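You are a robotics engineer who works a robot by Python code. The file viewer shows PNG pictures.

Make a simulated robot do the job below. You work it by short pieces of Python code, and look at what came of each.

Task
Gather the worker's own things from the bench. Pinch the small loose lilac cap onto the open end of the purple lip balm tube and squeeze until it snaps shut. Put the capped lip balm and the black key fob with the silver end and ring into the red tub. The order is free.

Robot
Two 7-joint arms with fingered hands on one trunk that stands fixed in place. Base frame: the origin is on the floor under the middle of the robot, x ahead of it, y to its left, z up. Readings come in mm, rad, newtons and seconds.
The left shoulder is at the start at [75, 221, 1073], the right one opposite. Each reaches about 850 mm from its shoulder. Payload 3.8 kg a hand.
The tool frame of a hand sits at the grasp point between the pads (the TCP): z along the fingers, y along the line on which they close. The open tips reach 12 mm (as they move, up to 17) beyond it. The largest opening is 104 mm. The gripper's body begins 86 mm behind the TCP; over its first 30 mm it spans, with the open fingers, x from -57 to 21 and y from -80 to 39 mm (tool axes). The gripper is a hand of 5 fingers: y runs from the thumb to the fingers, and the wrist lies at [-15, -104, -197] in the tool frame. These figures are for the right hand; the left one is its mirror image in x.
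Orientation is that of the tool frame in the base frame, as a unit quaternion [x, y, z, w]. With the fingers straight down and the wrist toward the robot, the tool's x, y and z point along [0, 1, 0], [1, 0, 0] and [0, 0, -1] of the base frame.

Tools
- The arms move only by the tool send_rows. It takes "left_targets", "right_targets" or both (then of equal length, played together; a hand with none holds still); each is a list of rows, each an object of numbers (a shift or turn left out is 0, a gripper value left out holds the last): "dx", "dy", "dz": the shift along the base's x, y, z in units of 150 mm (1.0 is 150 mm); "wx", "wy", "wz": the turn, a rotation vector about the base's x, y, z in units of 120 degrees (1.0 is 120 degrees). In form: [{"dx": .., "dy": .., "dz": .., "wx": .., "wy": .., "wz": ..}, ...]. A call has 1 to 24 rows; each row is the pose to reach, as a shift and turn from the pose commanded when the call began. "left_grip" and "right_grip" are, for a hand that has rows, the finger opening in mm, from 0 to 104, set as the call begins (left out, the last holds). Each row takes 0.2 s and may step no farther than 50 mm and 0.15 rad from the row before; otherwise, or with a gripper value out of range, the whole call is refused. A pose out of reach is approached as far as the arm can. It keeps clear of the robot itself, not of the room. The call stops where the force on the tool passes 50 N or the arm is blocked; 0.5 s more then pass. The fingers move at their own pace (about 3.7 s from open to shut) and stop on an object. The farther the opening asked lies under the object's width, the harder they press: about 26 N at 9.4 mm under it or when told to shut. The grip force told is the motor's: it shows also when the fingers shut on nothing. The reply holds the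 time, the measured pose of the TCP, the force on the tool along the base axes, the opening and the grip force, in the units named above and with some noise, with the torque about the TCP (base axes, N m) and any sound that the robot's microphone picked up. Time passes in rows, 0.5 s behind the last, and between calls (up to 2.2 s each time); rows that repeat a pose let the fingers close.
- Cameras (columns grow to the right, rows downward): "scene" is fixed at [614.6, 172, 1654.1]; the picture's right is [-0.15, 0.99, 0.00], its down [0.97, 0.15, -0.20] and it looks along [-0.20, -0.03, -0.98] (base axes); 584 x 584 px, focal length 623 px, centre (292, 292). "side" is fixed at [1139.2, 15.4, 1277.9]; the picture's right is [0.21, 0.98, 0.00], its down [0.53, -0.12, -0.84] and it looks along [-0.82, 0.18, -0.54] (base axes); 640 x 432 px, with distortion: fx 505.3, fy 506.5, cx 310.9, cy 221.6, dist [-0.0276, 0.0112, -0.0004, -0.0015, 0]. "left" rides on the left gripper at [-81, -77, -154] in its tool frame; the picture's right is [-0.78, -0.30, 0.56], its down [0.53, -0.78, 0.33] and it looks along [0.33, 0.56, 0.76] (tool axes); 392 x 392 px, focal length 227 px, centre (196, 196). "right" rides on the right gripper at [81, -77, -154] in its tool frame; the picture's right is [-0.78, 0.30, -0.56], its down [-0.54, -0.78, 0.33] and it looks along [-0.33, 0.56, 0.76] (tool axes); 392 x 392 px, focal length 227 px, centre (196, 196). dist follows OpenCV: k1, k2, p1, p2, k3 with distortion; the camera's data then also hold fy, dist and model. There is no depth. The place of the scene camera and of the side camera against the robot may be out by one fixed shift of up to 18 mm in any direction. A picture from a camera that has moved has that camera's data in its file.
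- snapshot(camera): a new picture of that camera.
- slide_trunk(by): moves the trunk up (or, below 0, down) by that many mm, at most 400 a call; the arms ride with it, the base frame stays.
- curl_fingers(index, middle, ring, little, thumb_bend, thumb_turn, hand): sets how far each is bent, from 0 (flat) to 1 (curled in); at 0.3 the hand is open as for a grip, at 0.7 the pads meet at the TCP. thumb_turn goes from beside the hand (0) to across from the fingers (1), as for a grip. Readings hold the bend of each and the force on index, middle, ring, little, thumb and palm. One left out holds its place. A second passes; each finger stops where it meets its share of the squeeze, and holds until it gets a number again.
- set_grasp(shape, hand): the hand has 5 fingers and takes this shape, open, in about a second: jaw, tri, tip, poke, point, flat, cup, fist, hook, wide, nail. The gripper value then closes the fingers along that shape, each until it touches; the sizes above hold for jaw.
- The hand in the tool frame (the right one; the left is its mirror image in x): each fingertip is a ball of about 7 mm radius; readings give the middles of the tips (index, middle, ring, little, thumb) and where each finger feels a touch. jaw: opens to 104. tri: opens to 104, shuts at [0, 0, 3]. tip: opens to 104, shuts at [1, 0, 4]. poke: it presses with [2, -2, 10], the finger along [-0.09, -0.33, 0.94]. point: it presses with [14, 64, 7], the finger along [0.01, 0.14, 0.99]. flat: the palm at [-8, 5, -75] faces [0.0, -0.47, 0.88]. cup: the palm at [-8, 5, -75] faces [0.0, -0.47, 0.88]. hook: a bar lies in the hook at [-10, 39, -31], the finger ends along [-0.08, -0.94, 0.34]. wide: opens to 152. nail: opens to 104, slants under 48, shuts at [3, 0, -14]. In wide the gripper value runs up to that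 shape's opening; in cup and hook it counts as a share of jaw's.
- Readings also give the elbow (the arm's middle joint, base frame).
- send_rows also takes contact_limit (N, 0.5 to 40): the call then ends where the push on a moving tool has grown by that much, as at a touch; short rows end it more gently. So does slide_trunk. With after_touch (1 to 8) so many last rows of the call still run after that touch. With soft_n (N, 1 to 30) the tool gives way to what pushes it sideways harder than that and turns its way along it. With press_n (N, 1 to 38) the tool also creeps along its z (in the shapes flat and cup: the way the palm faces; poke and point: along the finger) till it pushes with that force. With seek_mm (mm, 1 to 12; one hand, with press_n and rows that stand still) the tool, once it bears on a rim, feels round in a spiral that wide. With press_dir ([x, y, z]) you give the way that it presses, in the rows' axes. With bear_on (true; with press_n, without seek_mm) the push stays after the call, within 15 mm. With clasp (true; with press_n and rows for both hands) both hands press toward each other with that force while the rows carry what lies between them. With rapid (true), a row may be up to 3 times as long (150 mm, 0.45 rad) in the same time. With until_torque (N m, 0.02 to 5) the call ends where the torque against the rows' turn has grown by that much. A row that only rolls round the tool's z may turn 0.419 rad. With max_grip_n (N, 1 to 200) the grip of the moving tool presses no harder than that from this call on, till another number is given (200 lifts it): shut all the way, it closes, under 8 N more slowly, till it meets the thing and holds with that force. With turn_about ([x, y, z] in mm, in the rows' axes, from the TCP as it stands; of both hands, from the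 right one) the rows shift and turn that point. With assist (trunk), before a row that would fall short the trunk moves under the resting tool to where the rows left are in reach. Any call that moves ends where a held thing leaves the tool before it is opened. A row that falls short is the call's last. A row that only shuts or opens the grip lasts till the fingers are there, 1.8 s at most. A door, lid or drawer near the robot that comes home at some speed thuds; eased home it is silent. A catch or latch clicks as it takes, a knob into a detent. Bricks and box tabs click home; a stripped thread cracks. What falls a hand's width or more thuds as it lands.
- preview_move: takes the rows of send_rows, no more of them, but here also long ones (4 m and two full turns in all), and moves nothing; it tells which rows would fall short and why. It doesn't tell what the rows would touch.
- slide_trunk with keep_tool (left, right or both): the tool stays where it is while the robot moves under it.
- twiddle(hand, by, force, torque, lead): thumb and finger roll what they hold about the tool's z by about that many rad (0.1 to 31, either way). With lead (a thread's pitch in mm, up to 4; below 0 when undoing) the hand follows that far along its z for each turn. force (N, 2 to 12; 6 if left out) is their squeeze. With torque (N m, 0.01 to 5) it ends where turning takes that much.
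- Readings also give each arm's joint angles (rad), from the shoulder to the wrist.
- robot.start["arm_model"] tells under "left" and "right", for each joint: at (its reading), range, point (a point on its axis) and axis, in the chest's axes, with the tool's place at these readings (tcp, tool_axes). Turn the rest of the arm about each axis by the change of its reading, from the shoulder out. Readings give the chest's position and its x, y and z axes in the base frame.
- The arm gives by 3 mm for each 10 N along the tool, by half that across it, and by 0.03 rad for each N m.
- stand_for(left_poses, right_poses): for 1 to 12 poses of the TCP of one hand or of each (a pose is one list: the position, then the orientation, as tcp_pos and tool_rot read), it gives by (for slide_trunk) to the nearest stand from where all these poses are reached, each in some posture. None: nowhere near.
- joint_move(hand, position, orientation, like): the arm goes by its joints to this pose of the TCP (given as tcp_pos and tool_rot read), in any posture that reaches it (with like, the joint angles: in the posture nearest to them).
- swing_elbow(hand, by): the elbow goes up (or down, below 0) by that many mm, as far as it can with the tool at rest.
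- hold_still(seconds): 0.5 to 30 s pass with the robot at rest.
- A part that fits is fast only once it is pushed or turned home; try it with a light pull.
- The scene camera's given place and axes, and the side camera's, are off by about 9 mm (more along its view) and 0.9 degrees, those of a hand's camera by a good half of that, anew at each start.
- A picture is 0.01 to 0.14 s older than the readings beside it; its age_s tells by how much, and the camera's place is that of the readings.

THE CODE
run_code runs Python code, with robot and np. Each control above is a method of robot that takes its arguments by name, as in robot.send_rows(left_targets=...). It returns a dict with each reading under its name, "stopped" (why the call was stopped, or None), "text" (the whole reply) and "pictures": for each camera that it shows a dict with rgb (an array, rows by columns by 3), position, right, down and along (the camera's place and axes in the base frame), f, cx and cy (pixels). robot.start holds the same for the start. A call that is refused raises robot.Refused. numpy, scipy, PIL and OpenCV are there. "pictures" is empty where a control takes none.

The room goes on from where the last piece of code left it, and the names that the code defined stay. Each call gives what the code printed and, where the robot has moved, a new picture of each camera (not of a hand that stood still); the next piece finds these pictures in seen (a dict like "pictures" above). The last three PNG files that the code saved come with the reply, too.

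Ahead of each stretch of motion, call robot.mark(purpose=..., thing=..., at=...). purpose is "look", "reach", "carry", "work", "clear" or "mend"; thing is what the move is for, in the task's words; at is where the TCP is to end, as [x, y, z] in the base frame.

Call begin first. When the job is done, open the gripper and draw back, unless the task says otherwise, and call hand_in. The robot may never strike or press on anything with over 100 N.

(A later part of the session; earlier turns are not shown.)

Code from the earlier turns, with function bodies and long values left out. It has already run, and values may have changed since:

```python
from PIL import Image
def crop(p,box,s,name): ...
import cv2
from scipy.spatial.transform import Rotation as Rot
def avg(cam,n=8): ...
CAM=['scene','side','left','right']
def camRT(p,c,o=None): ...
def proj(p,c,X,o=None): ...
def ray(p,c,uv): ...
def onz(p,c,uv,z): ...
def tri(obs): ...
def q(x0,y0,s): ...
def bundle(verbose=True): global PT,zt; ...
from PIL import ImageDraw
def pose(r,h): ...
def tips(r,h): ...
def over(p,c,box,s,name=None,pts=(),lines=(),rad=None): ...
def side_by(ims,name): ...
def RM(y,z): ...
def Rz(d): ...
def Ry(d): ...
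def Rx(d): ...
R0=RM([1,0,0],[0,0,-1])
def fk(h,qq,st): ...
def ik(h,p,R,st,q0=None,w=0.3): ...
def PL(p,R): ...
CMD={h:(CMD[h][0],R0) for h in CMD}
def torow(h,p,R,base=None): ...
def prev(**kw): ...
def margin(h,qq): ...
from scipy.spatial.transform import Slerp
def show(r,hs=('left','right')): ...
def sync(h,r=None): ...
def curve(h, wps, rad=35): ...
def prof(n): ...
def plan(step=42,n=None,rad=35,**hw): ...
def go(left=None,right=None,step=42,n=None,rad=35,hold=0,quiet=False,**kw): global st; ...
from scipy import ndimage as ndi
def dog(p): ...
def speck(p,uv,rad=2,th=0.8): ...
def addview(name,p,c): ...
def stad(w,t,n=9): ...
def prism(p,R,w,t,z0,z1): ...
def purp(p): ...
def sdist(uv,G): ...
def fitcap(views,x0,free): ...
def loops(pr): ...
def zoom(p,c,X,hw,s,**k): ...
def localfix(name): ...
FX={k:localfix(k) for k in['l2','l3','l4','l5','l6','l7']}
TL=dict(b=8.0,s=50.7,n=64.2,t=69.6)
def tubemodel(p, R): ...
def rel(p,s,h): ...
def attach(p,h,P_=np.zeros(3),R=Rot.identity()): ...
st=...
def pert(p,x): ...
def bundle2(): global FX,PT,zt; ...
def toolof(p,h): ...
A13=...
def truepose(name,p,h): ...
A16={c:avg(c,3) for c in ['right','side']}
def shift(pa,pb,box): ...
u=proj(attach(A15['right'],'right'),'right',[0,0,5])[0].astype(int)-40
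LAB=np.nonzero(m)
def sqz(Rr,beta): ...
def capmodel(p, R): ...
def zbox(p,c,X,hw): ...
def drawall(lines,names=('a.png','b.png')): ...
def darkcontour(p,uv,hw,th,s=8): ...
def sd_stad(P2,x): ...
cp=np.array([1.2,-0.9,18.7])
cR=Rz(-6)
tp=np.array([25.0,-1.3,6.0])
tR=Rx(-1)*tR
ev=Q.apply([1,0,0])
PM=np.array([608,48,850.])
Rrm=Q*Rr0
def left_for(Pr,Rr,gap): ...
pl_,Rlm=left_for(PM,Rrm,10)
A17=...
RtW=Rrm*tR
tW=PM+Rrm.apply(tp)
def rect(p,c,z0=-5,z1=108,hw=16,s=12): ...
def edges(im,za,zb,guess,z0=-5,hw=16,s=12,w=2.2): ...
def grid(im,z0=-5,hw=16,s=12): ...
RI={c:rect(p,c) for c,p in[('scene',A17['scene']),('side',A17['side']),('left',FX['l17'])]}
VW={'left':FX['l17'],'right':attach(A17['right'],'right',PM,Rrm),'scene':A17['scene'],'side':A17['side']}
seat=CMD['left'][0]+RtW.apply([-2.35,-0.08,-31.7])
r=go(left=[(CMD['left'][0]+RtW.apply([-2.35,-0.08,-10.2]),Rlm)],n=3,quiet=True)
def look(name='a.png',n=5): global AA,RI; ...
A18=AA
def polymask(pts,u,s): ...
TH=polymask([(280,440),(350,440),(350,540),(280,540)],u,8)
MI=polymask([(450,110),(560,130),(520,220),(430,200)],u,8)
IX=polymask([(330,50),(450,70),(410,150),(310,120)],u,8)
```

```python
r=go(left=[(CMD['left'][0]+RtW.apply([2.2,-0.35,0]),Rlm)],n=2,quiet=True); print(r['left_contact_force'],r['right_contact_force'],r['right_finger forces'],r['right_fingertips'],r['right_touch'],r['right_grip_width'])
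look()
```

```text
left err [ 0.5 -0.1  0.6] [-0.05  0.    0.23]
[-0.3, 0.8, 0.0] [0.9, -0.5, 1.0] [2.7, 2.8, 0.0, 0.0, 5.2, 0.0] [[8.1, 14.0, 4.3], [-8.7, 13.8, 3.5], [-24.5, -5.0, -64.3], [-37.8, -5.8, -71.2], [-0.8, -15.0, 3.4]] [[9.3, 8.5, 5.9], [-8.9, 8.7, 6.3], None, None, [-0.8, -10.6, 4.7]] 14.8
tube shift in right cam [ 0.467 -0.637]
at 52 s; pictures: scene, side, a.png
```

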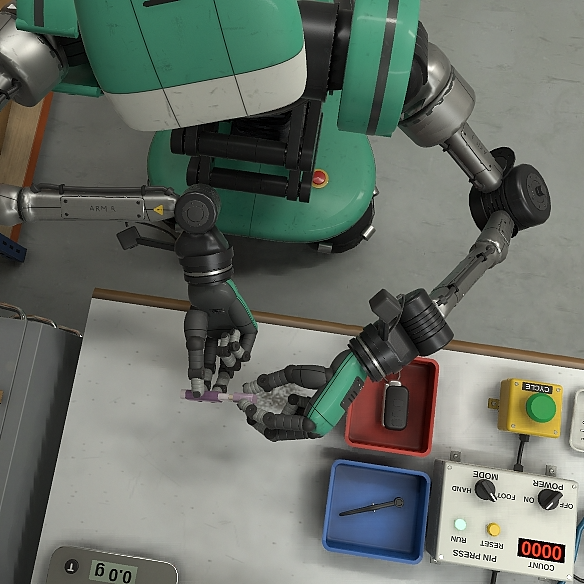

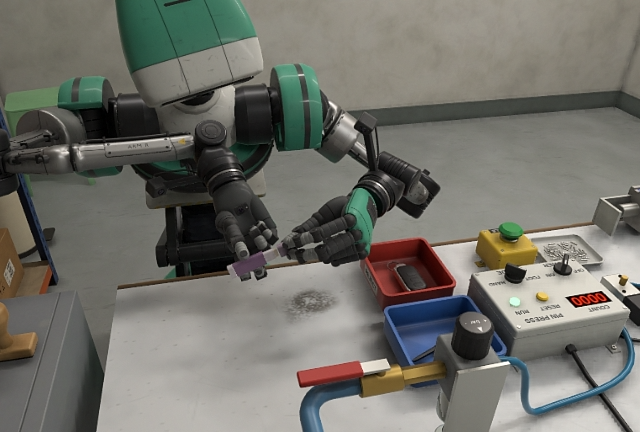

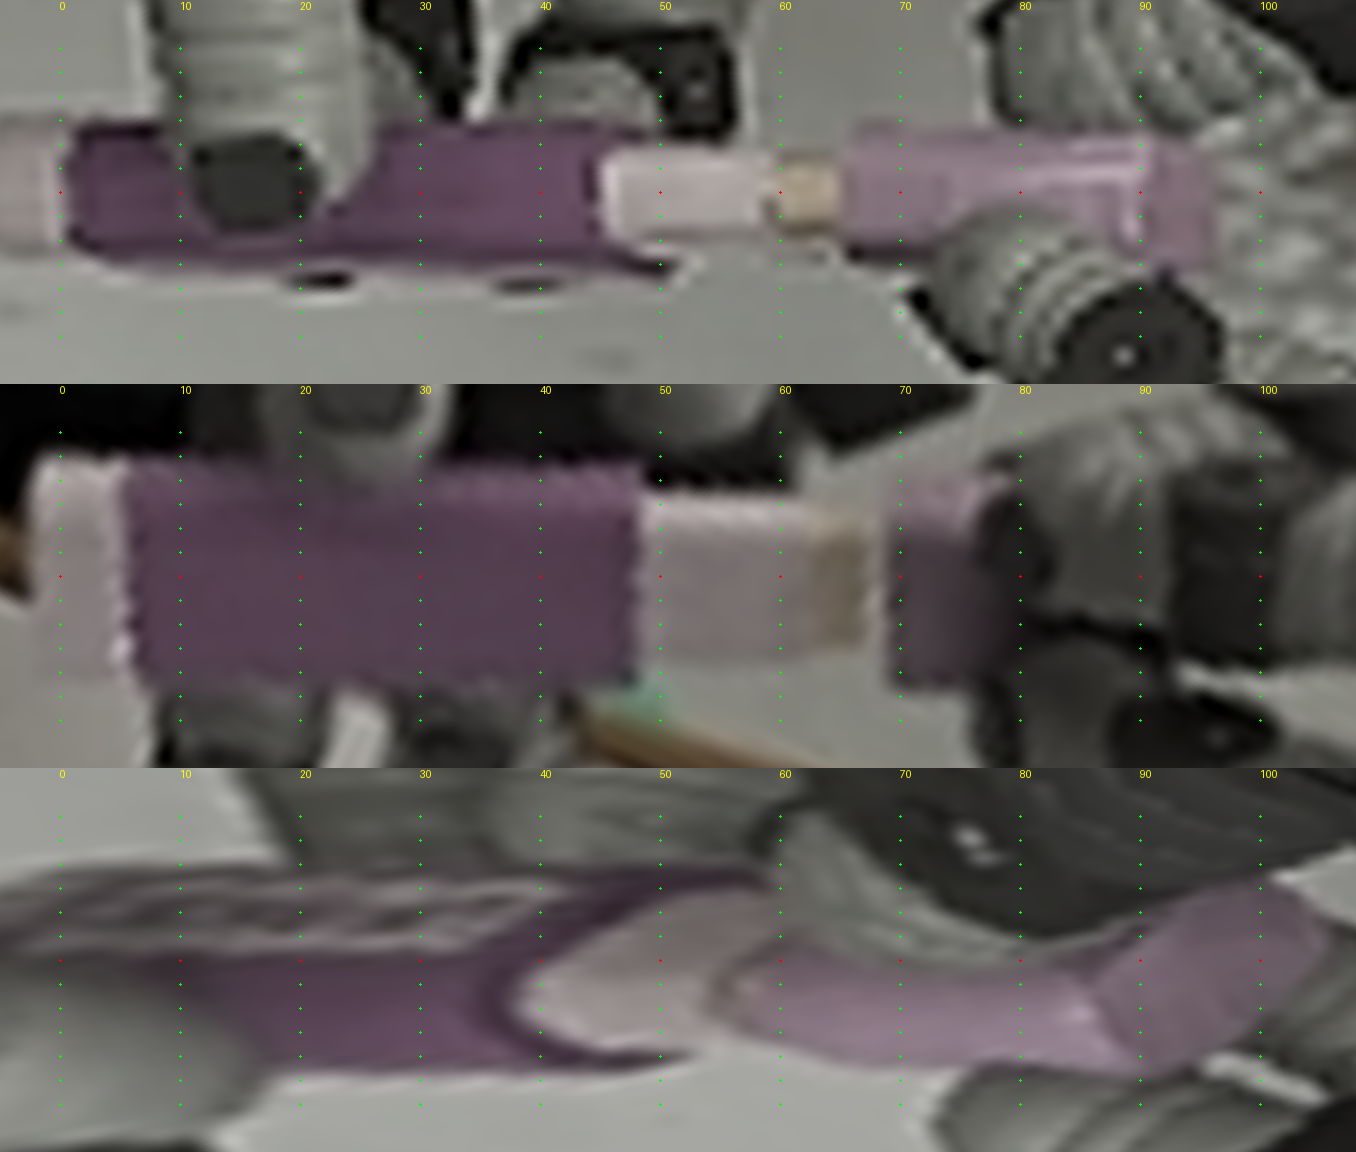

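```python
start_ins=CMD['left'][0].copy(); seat=start_ins+RtW.apply([-0.4,0.3,-20.8])
robot.mark(purpose='work',thing='lilac cap onto the lip balm tube',at=seat.tolist())
r=go(left=[(start_ins+RtW.apply([-0.2,0.1,-3]),Rlm),(seat+0.8*ev,Rlm)],n=17,contact_limit=3)
print(r['right_contact_force'],r['right_finger forces'],r['right_fingertips'],r['right_touch'],r['right_grip_width']); print([l for l in r['text'].split('\n') if 'sound' in l.lower() or 'heard' in l.lower()])
print(RtW.inv().apply(CMD['left'][0]-start_ins))
look()
```

```text
t 54.5 stopped: stopped in row 12 (right hand): the held thing left the tool; the commanded pose is now the measured one
  left_tcp_pos [609.1, 94.1, 867.0]
  left_tool_rot [0.6, 0.538, -0.353, 0.475]
  left_contact_force [-0.6, 0.0, 0.0]
  left_ft_torque [0.0, -0.01, 0.0]
  left_grip_width 4.3
  left_gripper_force 16.7
  left_shape tri
  left_bend [0.7, 0.69, 1.0, 1.0, 0.68, 1.0]
  left_finger forces [6.3, 9.4, 0.1, 0.1, 15.1, 0.0]
  left_fingertips [[-9.0, 6.7, 2.3], [10.5, 9.2, 3.6], [25.0, -4.4, -64.2], [37.0, -5.7, -70.3], [2.3, -10.5, 3.0]]
  left_touch [[-6.6, 4.2, 3.2], [9.0, 4.7, 4.5], None, None, [2.6, -5.9, 3.4]]
  left_joint angles [0.967, 0.848, -0.199, 2.149, 1.377, -0.744, 1.037]
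  left_elbow [258.4, 436.6, 712.3]
  left joints allow a turn about the tool's z of [3.491, -2.793]
  chest position [115.0, 0.7, 900.6]
  heard thud
  stopped in row 12 (right hand) the held thing left the tool; the commanded pose is now the measured one
Traceback (most recent call last):
  File "code47", line 5, in <module>
    print(r['right_contact_force'],r['right_finger forces'],r['right_fingertips'],r['right_touch'],r['right_grip_width']); print([l for l in r['text'].split('\n') if 'sound' in l.lower() or 'heard' in l.lower()])
                                                                                  ~^^^^^^^^^^^^^^^
KeyError: 'right_touch'
at 55 s; pictures: scene, right, left, side
```

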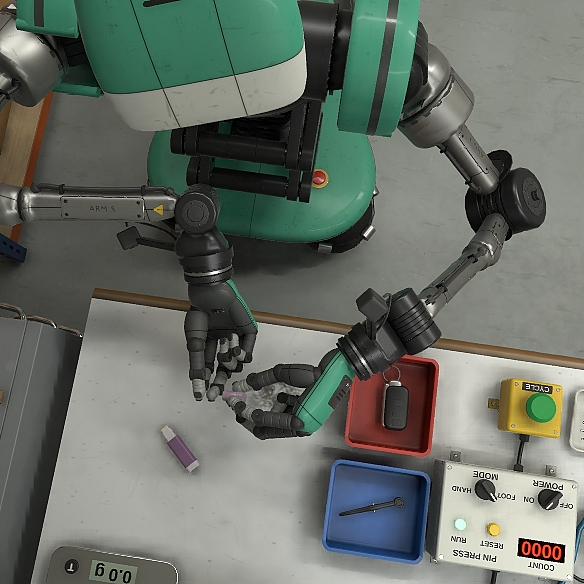

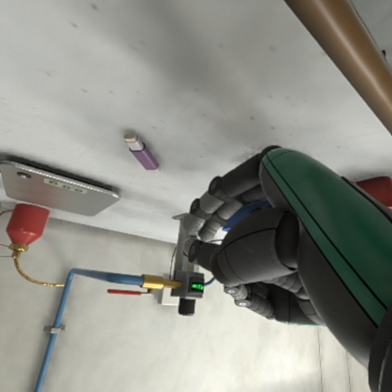

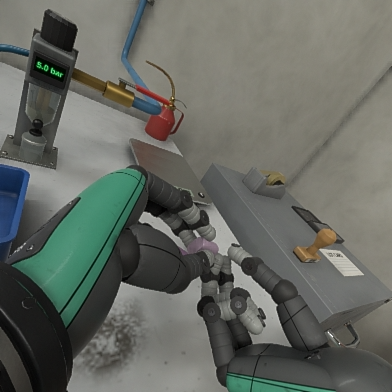

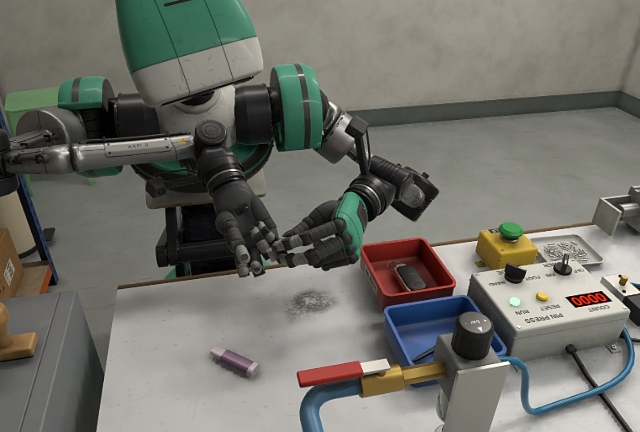

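```python
print(st['text']); print(RtW.inv().apply(CMD['left'][0]-start_ins))
A19=AA
look(); A20=AA; S20=st
side_by([zoom(attach(A['left'],'left'),'left',[0,0,15],34,9) for A in (A19,A20)],'b.png')
side_by([over(A20['scene'],'scene',(145,415,215,485),7),over(A20['side'],'side',(200,325,270,395),7),over(A20['right'],'right',(110,120,170,180),8)],'c.png')
```

```text
t: 54.5
left_tcp_pos: [609.1, 94.1, 867.0]
left_tool_rot: [0.6, 0.538, -0.353, 0.475]
left_contact_force: [-0.6, 0.0, 0.0]
left_ft_torque: [0.0, -0.01, 0.0]
left_grip_width: 4.3
left_gripper_force: 16.7
left_shape: tri
left_bend: [0.7, 0.69, 1.0, 1.0, 0.68, 1.0]
left_finger forces: [6.3, 9.4, 0.1, 0.1, 15.1, 0.0]
left_fingertips: [[-9.0, 6.7, 2.3], [10.5, 9.2, 3.6], [25.0, -4.4, -64.2], [37.0, -5.7, -70.3], [2.3, -10.5, 3.0]]
left_touch: [[-6.6, 4.2, 3.2], [9.0, 4.7, 4.5], -, -, [2.6, -5.9, 3.4]]
left_joint angles: [0.967, 0.848, -0.199, 2.149, 1.377, -0.744, 1.037]
left_elbow: [258.4, 436.6, 712.3]
right_tcp_pos: [607.8, 46.3, 851.3]
right_tool_rot: [-0.41, 0.528, -0.42, 0.613]
right_contact_force: [-0.7, -0.2, -0.2]
right_ft_torque: [0.03, -0.01, 0.01]
right_grip_width: 2.9
right_gripper_force: 0.0
right_shape: tri
right_bend: [0.69, 0.69, 0.96, 0.97, 0.68, 1.0]
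right_finger forces: [0.1, 0.0, 0.1, 0.0, 0.0, 0.1]
right_fingertips: [[9.1, 7.6, 3.7], [-7.7, 7.6, 3.7], [-24.9, -7.9, -56.3], [-35.8, -8.7, -62.3], [0.3, -10.2, 3.3]]
right_joint angles: [2.325, 0.414, -1.595, 2.136, 0.724, -1.435, -1.229]
right_elbow: [421.8, -308.3, 947.3]
left joints allow a turn about the tool's z of: [3.491, -2.793]
trunk travel left (down, up): [-9.0, 448.0]
chest position: [115.0, 0.7, 900.6]
chest axes: [[0.8686, 0.0, -0.4956], [0.0, 1.0, -0.0001], [0.4956, 0.0001, 0.8686]]
heard: thud
stopped in row 12 (right hand): the held thing left the tool; the commanded pose is now the measured one
[  0.927   1.671 -14.3  ]
tube shift in right cam [ 6.173 -7.341]
at 55 s; pictures: a.png, b.png, c.png
```

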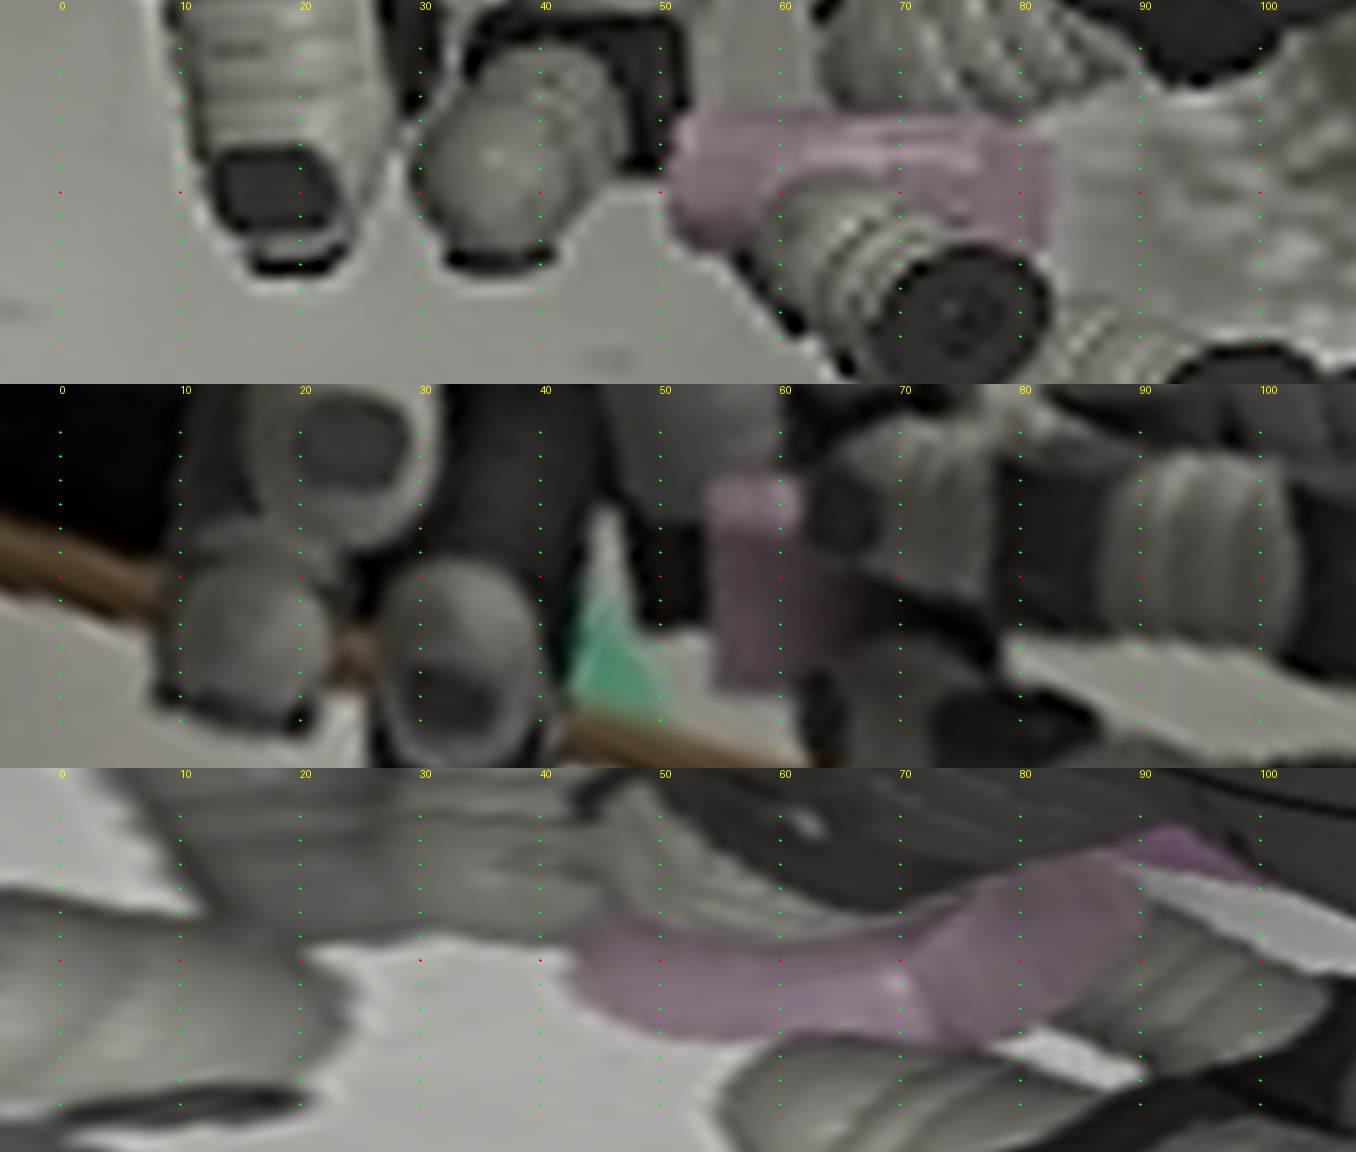

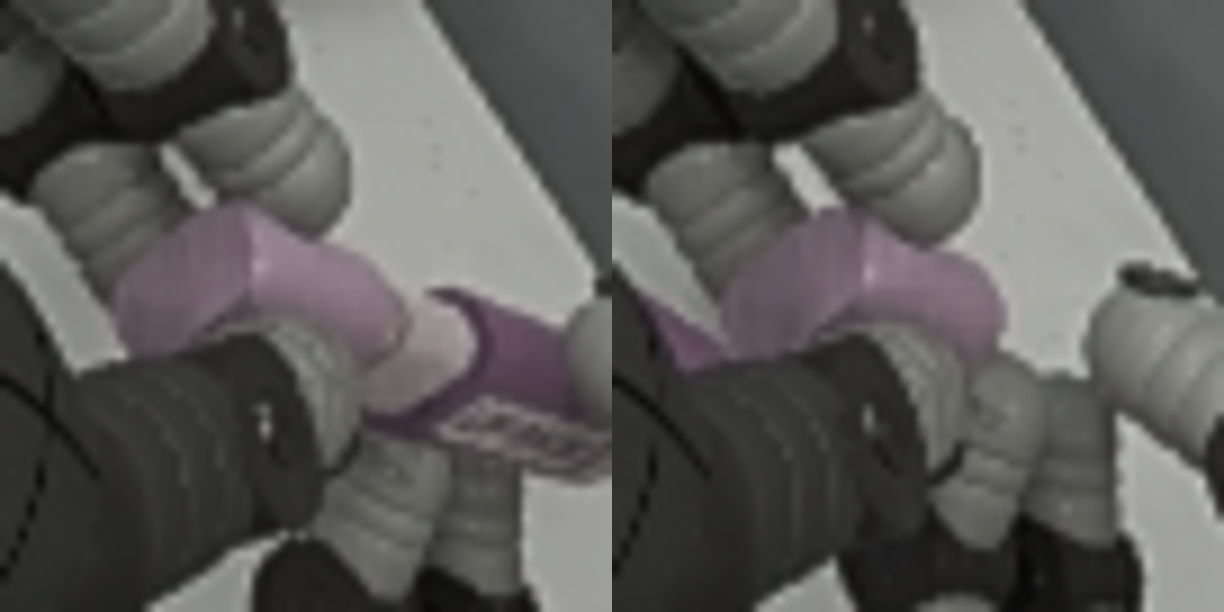

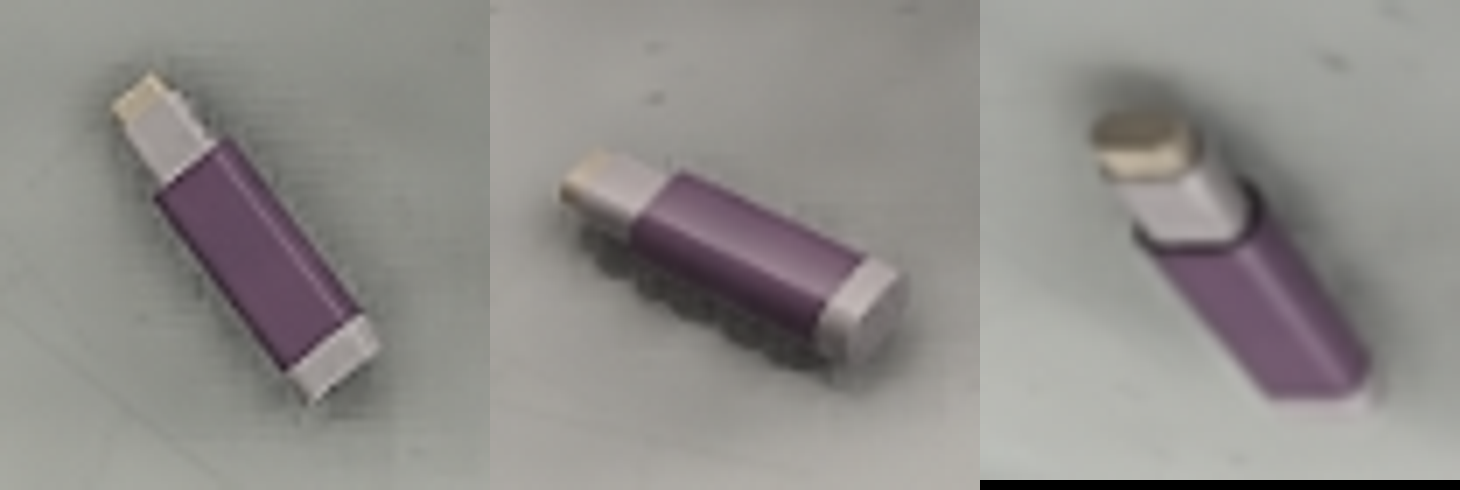

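```python
t=q(145,415,7)
E=np.array([onz(A20['scene'],'scene',t(*uv),756) for uv in [(154,196),(228,138),(289,374),(363,316),(311,404),(384,346),(110,108),(153,72)]])
ad=(E[0]+E[1])/2+(E[6]+E[7])/2-(E[2]+E[3])/2-(E[4]+E[5])/2; ad/=np.linalg.norm(ad); hd=np.degrees(np.arctan2(ad[1],ad[0]))
ptube=((E[0]+E[1])/2-ad*TL['s']+(E[2]+E[3])/2-ad*TL['b'])/2; Rtube=RM([0,0,1],ad); print(ptube,hd)
Pr,Rr=truepose('r20',A20['right'],'right'); Pl,Rl=truepose('l20',A20['left'],'left')
ln=loops(tubemodel(ptube,Rtube))
side_by([over(A20['scene'],'scene',(145,415,215,485),7,lines=ln),over(A20['side'],'side',(200,325,270,395),7,lines=ln),over(FX['r20'],'right',(110,120,170,180),8,lines=ln)],'c.png')
sync('right')
Rp=Rz(hd+90)*R0; print(Rp.apply([1,0,0])); pp=ptube+ad*85; pp[2]=763
hp=CMD['right'][0]+ev*37
r=prev(right=[(hp,Rrm)])
r=prev(left=[(CMD['left'][0]+ev*1,Rlm),(CMD['left'][0]+ev*160,Rlm)]+[(CMD['left'][0]+ev*160,Rlm)]*3,right=[(hp,Rrm),(hp,Rrm),(pp+[0,0,50],Rp),(pp,Rp),(pp-30*ad,Rp)])
print(np.degrees((Rp*Rrm.inv()).as_rotvec()),np.degrees((Rp*Rrm.inv()).magnitude()))
qq=np.array(st['right_joint angles']); sl=Slerp([0,1],Rot.concatenate([Rrm,Rp]))
for f_ in np.linspace(0,1,7):
    p_=hp+(pp+[0,0,50]-hp)*f_; qq,e,pts=ik('right',p_,sl(f_),st,qq); print(qq.round(2),round(e,1),pts[5].round(),(p_+sl(f_).apply([81,-77,-154])).round())
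print(ik('right',pp,Rp,st,qq)[:2])
```

```text
[710.992  40.11  756.   ] -132.18581153965675
T1 [0.8 0.8]; T2 [0.7 0.7]; T3 [0.6 0.5]; T8 [1.3 1. ]; T10 [0.4 0.7]; T11 [1.1 0.8]; T20 [1.2 1.2]; T21 [0.8 0.7]; T22 [1.  0.8]; T23 [1.2 1.2]; r20 10
r20 [-0.242  0.697  0.088] [ 0.075 -0.082  0.054] 0.141716054313487
right true [607.387  45.867 850.508] -CMD [-0.613 -2.133  0.508] [0.224 0.174 0.118]
T2 [-0.4  1.1]; T3 [-0.7  1. ]; l20 2
l20 [-0.396  0.205 -0.714] [0.046 0.031 0.002] 0.13153644574959392
left true [609.334  94.308 868.957] -CMD [0.234 0.208 1.957] [ 0.041 -0.106  0.075]
[0.672 0.741 0.   ]
every row is in reach
right fingertips at the last pose, as now bent (base frame): [[610.0, 76.0, 853.0], [608.0, 92.0, 858.0], [545.0, 100.0, 871.0], [538.0, 110.0, 875.0], [606.0, 79.0, 872.0]]
right hand would fall short: row 3, 4, 5 (row 3: joint 7 at its end (1 is at the shoulder); short by 62.0 mm and 1.414 rad; another posture of the arm reaches the last pose; with assist the robot looks for a place from which the rows are in reach)
left fingertips at the last pose, as now bent (base frame): [[601.0, 240.0, 924.0], [606.0, 245.0, 907.0], [590.0, 315.0, 911.0], [591.0, 323.0, 901.0], [585.0, 243.0, 911.0]]
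right fingertips at the last pose, as now bent (base frame): [[686.0, 1.0, 759.0], [674.0, -12.0, 759.0], [651.0, -14.0, 820.0], [643.0, -21.0, 826.0], [666.0, 6.0, 760.0]]
[-119.788   22.579  106.004] 161.54194423085656
[ 2.26  0.29 -1.51  2.05  0.7  -1.52 -1.27] 0.0 [398.  52. 944.] [452. -28. 894.]
[ 2.24  0.45 -1.45  2.07  0.92 -1.41 -1.85] 0.0 [427.   7. 964.] [502. -66. 937.]
[ 2.3   0.52 -1.45  1.99  1.2  -1.39 -2.45] 0.0 [462. -19. 989.] [556. -73. 979.]
[ 2.45  0.51 -1.58  1.85  1.45 -1.41 -3.  ] 0.0 [ 500.  -25. 1012.] [ 606.  -50. 1009.]
[ 2.89  0.33 -2.06  1.98  1.57 -1.16 -3.  ] 91.4 [460.   3. 968.] [ 642.   -6. 1019.]
[ 2.97  0.16 -2.28  2.09  1.35 -1.08 -3.  ] 171.9 [436.   3. 893.] [ 657.   45. 1004.]
[ 2.97 -0.1  -2.57  2.09  1.02 -0.94 -3.  ] 234.3 [448. -27. 809.] [651.  89. 967.]
(array([ 2.967, -0.158, -2.566,  2.105,  1.078, -0.916, -3.002]), np.float64(205.95663946060577))
at 55 s; pictures: scene, side, c.png
```

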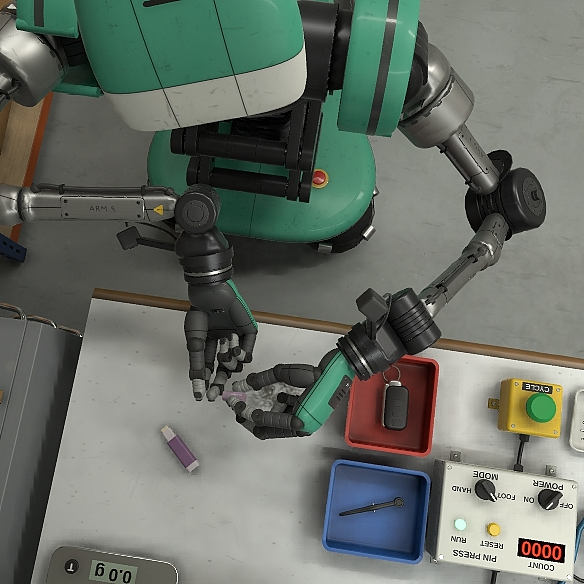

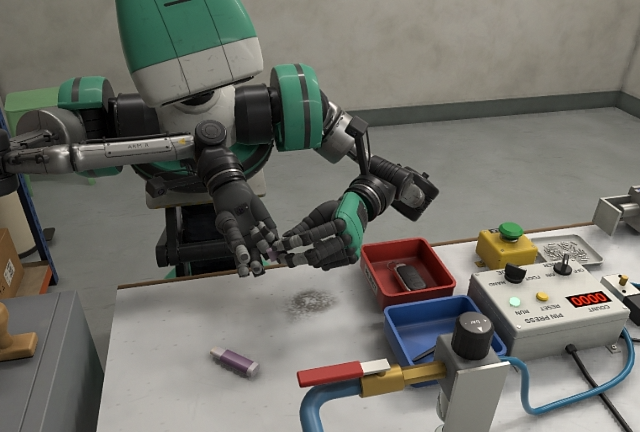

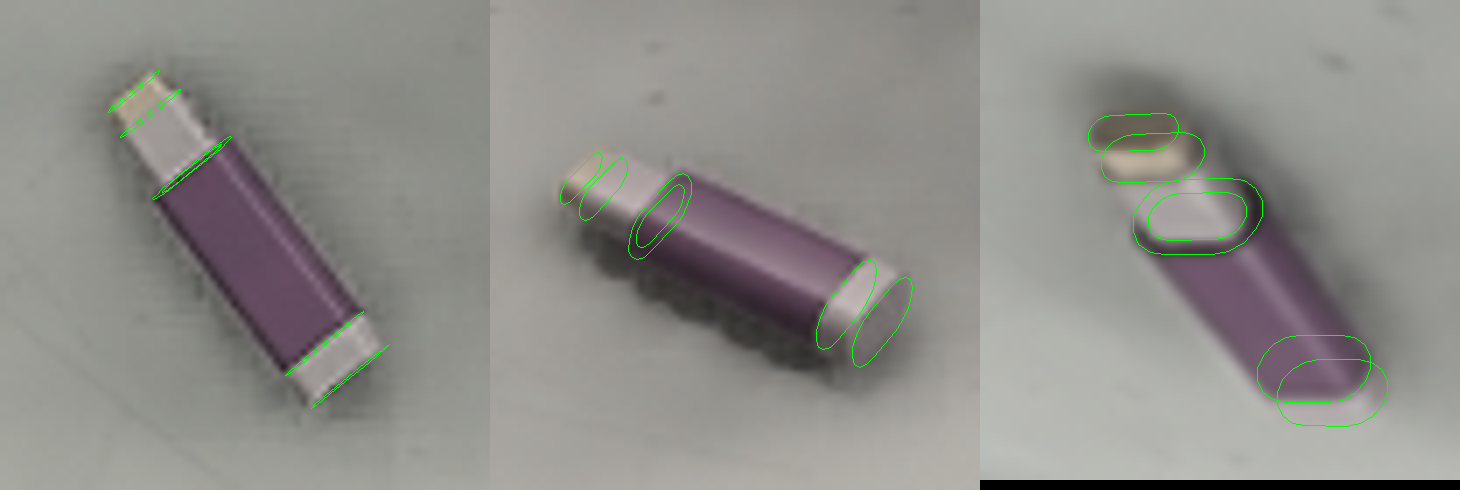

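```python
Rmid=Ry(-32)*Rz(68)*R0
print(np.degrees((Rmid*Rrm.inv()).magnitude()),np.degrees((Rmid*Rp.inv()).magnitude()))
sv=CMD['right']; CMD['right']=(hp,Rrm)
rw=[((hp+pp+[0,0,50])/2+[0,0,0],Rmid),(pp+[0,0,30],Rp)]
pl=plan(n=12,right=rw)['right']; CMD['right']=sv
qq=np.array(st['right_joint angles'])
for p_,R_ in pl:
    qq,e,pts=ik('right',p_,R_,st,qq); print(qq.round(2),round(e,1),pts[3].round(),pts[5].round(),(p_+R_.apply([81,-77,-154])).round())
r=prev(left=[(CMD['left'][0]+ev*1,Rlm)]+[(CMD['left'][0]+ev*130,Rlm)]*15,right=[(hp,Rrm),(hp,Rrm)]+pl+[(pp,Rp),(pp-30*ad,Rp)])
if 'every row' in r['text']:
    robot.mark(purpose='mend',thing='lilac cap',at=hp.tolist())
    st=robot.set_grasp(shape='tip',hand='right'); show(st)
    look(); A21=AA
    side_by([zoom(AA[c],c,hp,70,5) for c in['scene','side']],'b.png')
```

```text
111.04798722843023 113.25506238136208
[ 2.26  0.29 -1.5   2.04  0.73 -1.51 -1.21] 0.0 [ 433. -276.  932.] [402.  52. 949.] [451. -27. 892.]
[ 2.23  0.31 -1.44  2.01  0.79 -1.49 -1.04] 0.0 [ 433. -281.  926.] [414.  46. 964.] [447. -23. 887.]
[ 2.2   0.35 -1.36  1.97  0.89 -1.43 -0.78] 0.0 [ 431. -294.  918.] [436.  28. 984.] [443. -16. 885.]
[ 2.14  0.42 -1.28  1.95  0.97 -1.35 -0.52] 0.0 [ 427. -314.  904.] [461.   0. 997.] [444. -10. 890.]
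[ 2.06  0.5  -1.19  1.94  1.03 -1.26 -0.27] 0.0 [ 419. -337.  883.] [ 484.  -36. 1000.] [450.  -8. 901.]
[ 1.95  0.58 -1.1   1.95  1.05 -1.16 -0.  ] 0.0 [ 407. -359.  860.] [502. -72. 991.] [459. -10. 913.]
[ 2.03  0.55 -1.2   1.97  0.85 -1.32  0.5 ] 0.0 [ 413. -349.  875.] [487. -47. 983.] [467.  36. 916.]
[ 2.17  0.48 -1.36  1.91  0.83 -1.5   0.94] 0.0 [ 420. -331.  908.] [487. -17. 981.] [496.  76. 924.]
[ 2.32  0.4  -1.52  1.79  0.95 -1.63  1.33] 0.0 [ 423. -306.  946.] [504.  11. 983.] [544. 100. 934.]
[ 2.43  0.3  -1.65  1.63  1.15 -1.72  1.65] 0.0 [ 422. -280.  974.] [533.  30. 987.] [600. 103. 942.]
[ 2.47  0.25 -1.72  1.5   1.3  -1.75  1.82] 0.0 [ 420. -264.  985.] [558.  36. 989.] [639.  94. 946.]
[ 2.49  0.23 -1.74  1.46  1.35 -1.76  1.88] 0.0 [ 420. -259.  989.] [566.  36. 990.] [651.  89. 947.]
right hand would fall short: row 12, 13, 14, 15, 16 (row 12: joint 7 at its end (1 is at the shoulder); short by 4.0 mm and 1.693 rad; another posture of the arm reaches the last pose; with assist the robot looks for a place from which the rows are in reach)
left fingertips at the last pose, as now bent (base frame): [[604.0, 212.0, 915.0], [609.0, 217.0, 898.0], [593.0, 286.0, 902.0], [593.0, 295.0, 892.0], [588.0, 214.0, 902.0]]
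right fingertips at the last pose, as now bent (base frame): [[686.0, 1.0, 759.0], [674.0, -12.0, 759.0], [651.0, -14.0, 820.0], [643.0, -21.0, 826.0], [666.0, 6.0, 760.0]]
at 55 s; pictures: scene, side
```

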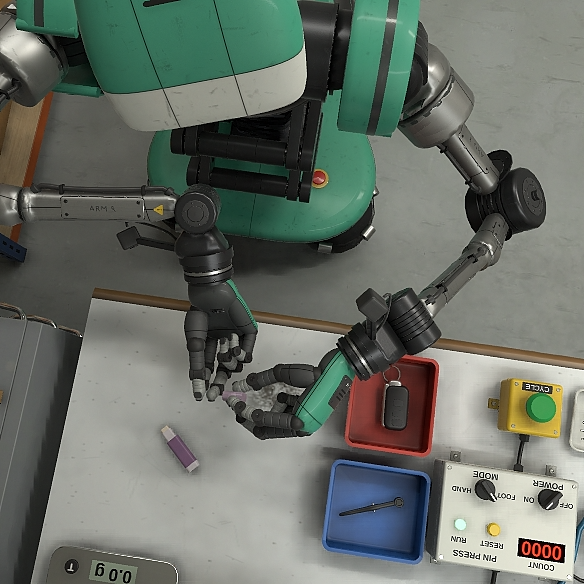

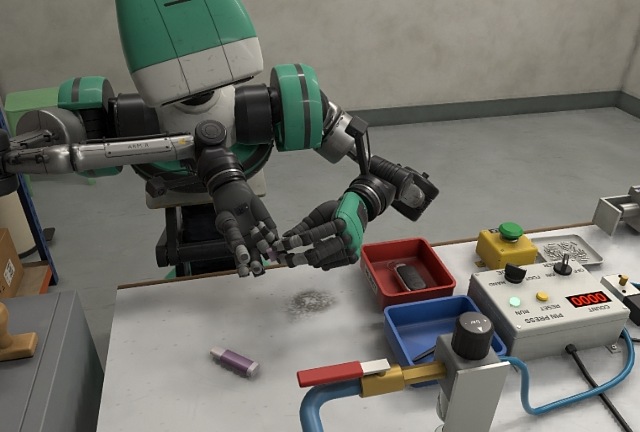

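```python
def unwrap(rows):
    last=np.zeros(3)
    for w in rows:
        v=np.array([w['wx'],w['wy'],w['wz']]); n=np.linalg.norm(v)
        if n>1e-6:
            v2=v*(n-3)/n
            if np.linalg.norm(v2-last)<np.linalg.norm(v-last): v=v2
        w['wx'],w['wy'],w['wz']=map(float,v); last=v
    return rows
def prev(**kw):
    r=robot.preview_move(**{h+'_targets':unwrap([torow(h,p,R) for p,R in v]) for h,v in kw.items()}); print(r['text']); return r
r=prev(left=[(CMD['left'][0]+ev*1,Rlm)]+[(CMD['left'][0]+ev*130,Rlm)]*15,right=[(hp,Rrm),(hp,Rrm)]+pl+[(pp,Rp),(pp-30*ad,Rp)])
if 'every row' in r['text']:
    robot.mark(purpose='mend',thing='lilac cap',at=hp.tolist())
    st=robot.set_grasp(shape='tip',hand='right'); show(st)
    look(); A21=AA
    side_by([zoom(AA[c],c,hp,70,5) for c in['scene','side']],'b.png')
```

```text
every row is in reach
left fingertips at the last pose, as now bent (base frame): [[604.0, 212.0, 915.0], [609.0, 217.0, 898.0], [593.0, 286.0, 902.0], [593.0, 295.0, 892.0], [588.0, 214.0, 902.0]]
right fingertips at the last pose, as now bent (base frame): [[686.0, 1.0, 759.0], [674.0, -12.0, 759.0], [651.0, -14.0, 820.0], [643.0, -21.0, 826.0], [666.0, 6.0, 760.0]]
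t 55.4 stopped: None
  left_tcp_pos [609.6, 94.2, 867.3]
  left_tool_rot [0.599, 0.539, -0.353, 0.475]
  left_contact_force [-0.6, 0.2, -0.6]
  left_ft_torque [0.02, 0.0, 0.01]
  left_grip_width 4.4
  left_gripper_force 17.3
  left_shape tri
  left_bend [0.7, 0.68, 1.0, 1.0, 0.68, 1.0]
  left_finger forces [6.7, 9.7, 0.1, 0.0, 15.9, 0.0]
  left_fingertips [[-8.4, 8.2, 3.9], [10.5, 9.2, 3.6], [25.0, -4.4, -64.2], [37.0, -5.7, -70.3], [1.5, -11.2, 3.1]]
  left_touch [[-5.8, 4.0, 3.4], [9.5, 5.6, 3.1], None, None, [2.2, -6.0, 3.3]]
  left_joint angles [0.969, 0.848, -0.201, 2.147, 1.377, -0.745, 1.037]
  left_elbow [264.0, 433.2, 716.3]
  right_tcp_pos [607.7, 46.3, 851.2]
  right_tool_rot [-0.41, 0.529, -0.42, 0.613]
  right_contact_force [0.0, 0.3, -0.3]
  right_ft_torque [0.01, -0.04, -0.01]
  right_grip_width 94.7
  right_gripper_force 0.1
  right_shape tip
  right_bend [0.33, 0.92, 0.95, 0.96, 0.35, 0.98]
  right_finger forces [0.0, 0.0, 0.1, 0.0, 0.1, 0.0]
  right_fingertips [[0.3, 52.3, 3.9], [-8.7, -4.4, -45.5], [-25.0, -8.3, -55.9], [-36.6, -8.8, -62.1], [-0.2, -57.6, 2.8]]
  right_joint angles [2.325, 0.414, -1.595, 2.136, 0.724, -1.435, -1.229]
  right_elbow [421.8, -308.3, 947.3]
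  chest position [115.0, 0.7, 900.6]
tube shift in right cam [-1.435  0.683]
at 59 s; pictures: scene, right, side, a.png, b.png
```

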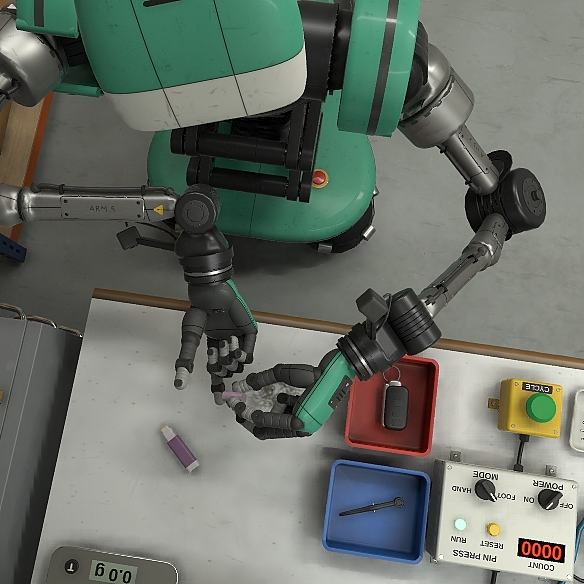

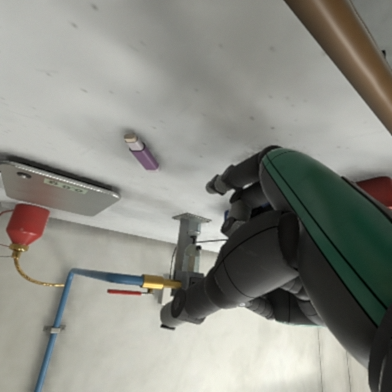

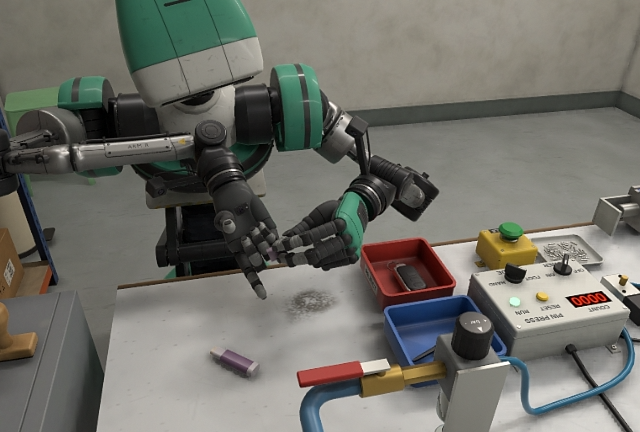

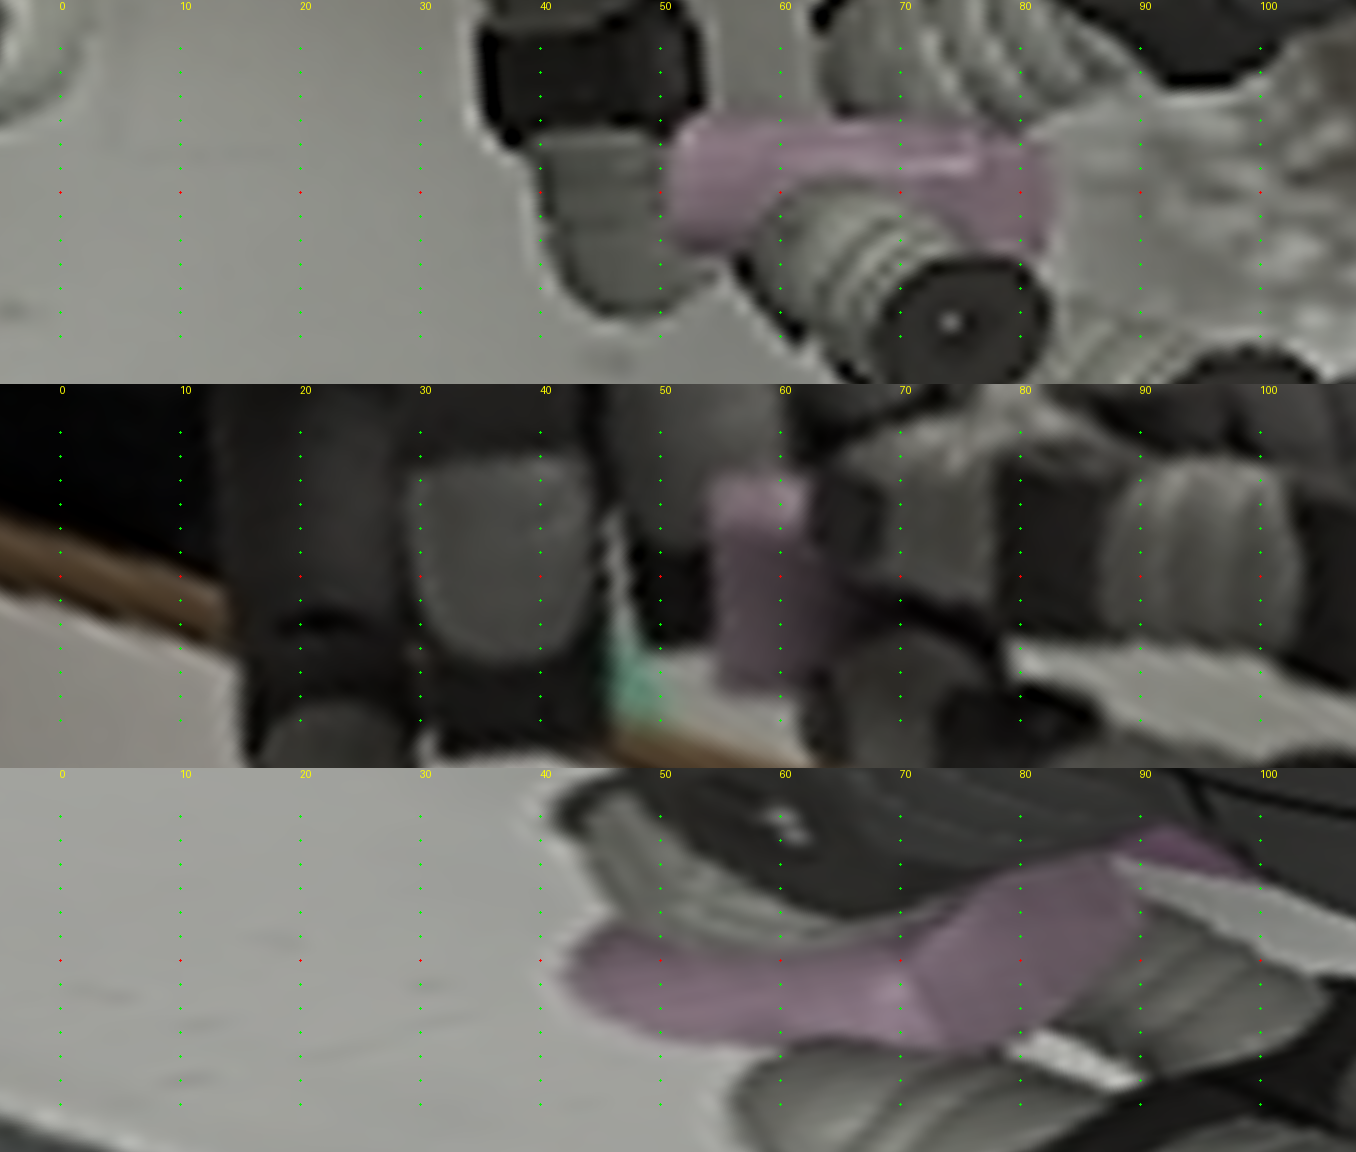

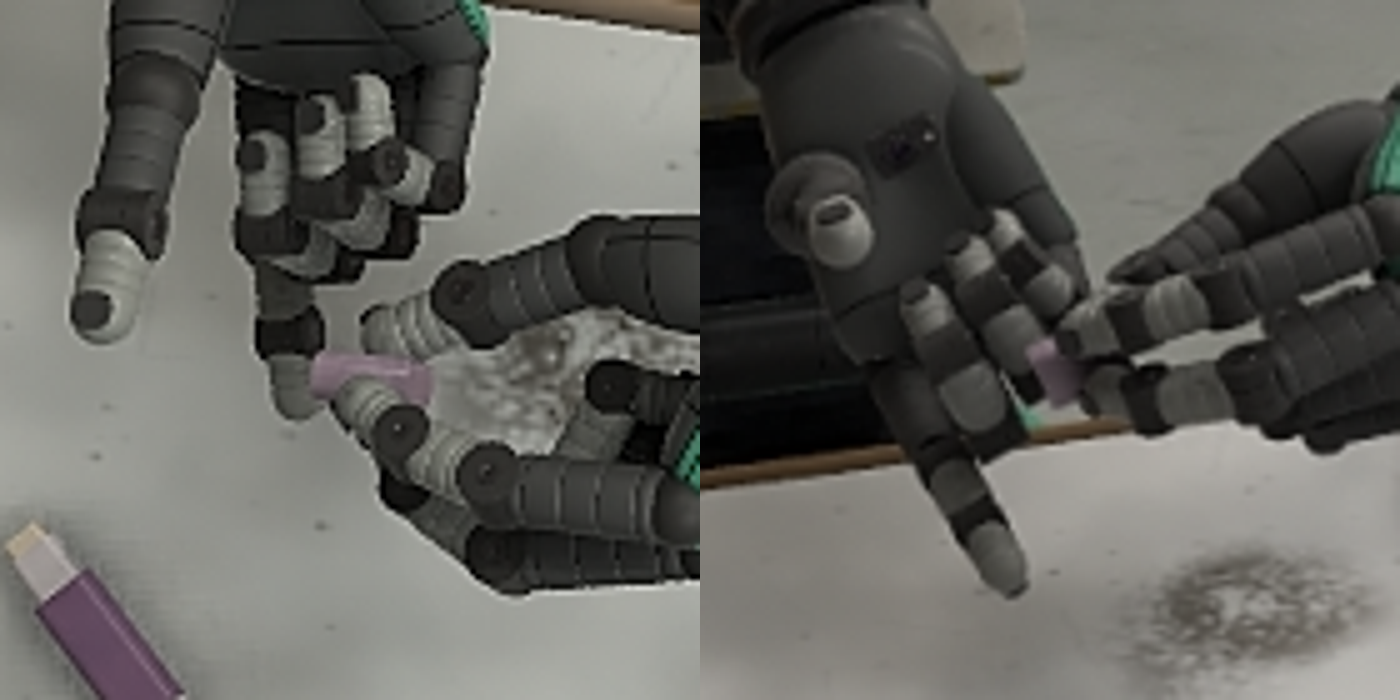

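```python
CMD['right']=(np.array([607.5,46.0,850.8]),Rrm)
pin_t=np.array([0,-1.5,3.5])
pinW=CMD['right'][0]+Rrm.apply(pin_t)+RtW.apply([2.6,-1.8,36.8])
Rh=Rrm*Ry(-15); ph=pinW-Rh.apply(pin_t)
r=prev(right=[(ph,Rh)])
robot.mark(purpose='mend',thing='lilac cap',at=ph.tolist())
r=go(right=[(ph,Rh)],n=10,right_grip=30,contact_limit=3); print(r['left_finger forces'],r['left_contact_force'])
look(); A22=AA
side_by([zoom(AA[c],c,pinW,50,7) for c in['scene','side']],'b.png')
side_by([zoom(attach(AA[c],c),c,[0,0,5],40,8) for c in['left','right']],'c.png')
```

```text
every row is in reach
right fingertips at the last pose, as now bent (base frame): [[615.0, 100.0, 809.0], [559.0, 73.0, 857.0], [545.0, 85.0, 864.0], [535.0, 93.0, 867.0], [602.0, 63.0, 917.0]]
right err [-1.1  1.2  1. ] [ 0.03  0.32 -0.13]
t 63.2 stopped: None
  right_tcp_pos [605.4, 82.2, 860.3]
  right_tool_rot [-0.461, 0.445, -0.365, 0.675]
  right_contact_force [-0.7, -0.2, -0.5]
  right_ft_torque [-0.02, 0.01, -0.02]
  right_grip_width 31.3
  right_gripper_force 0.0
  right_shape tip
  right_bend [0.58, 0.93, 0.95, 0.96, 0.58, 1.0]
  right_finger forces [0.1, 0.1, 0.0, 0.0, 0.1, 0.1]
  right_fingertips [[0.1, 23.1, 4.0], [-9.2, -4.0, -47.2], [-25.0, -6.0, -56.2], [-36.9, -7.6, -62.2], [-0.3, -22.9, 2.9]]
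  right_joint angles [2.311, 0.459, -1.609, 2.157, 0.648, -1.21, -1.382]
  right_elbow [418.0, -321.4, 942.9]
  right joints allow a turn about the tool's z of [2.269, -1.92]
  chest position [115.0, 0.6, 900.6]
[9.6, 8.3, 0.1, 0.0, 15.8, 0.0] [0.4, 0.6, -0.1]
tube shift in right cam [-5.94   9.937]
at 63 s; pictures: scene, right, side, a.png, b.png, c.png
```

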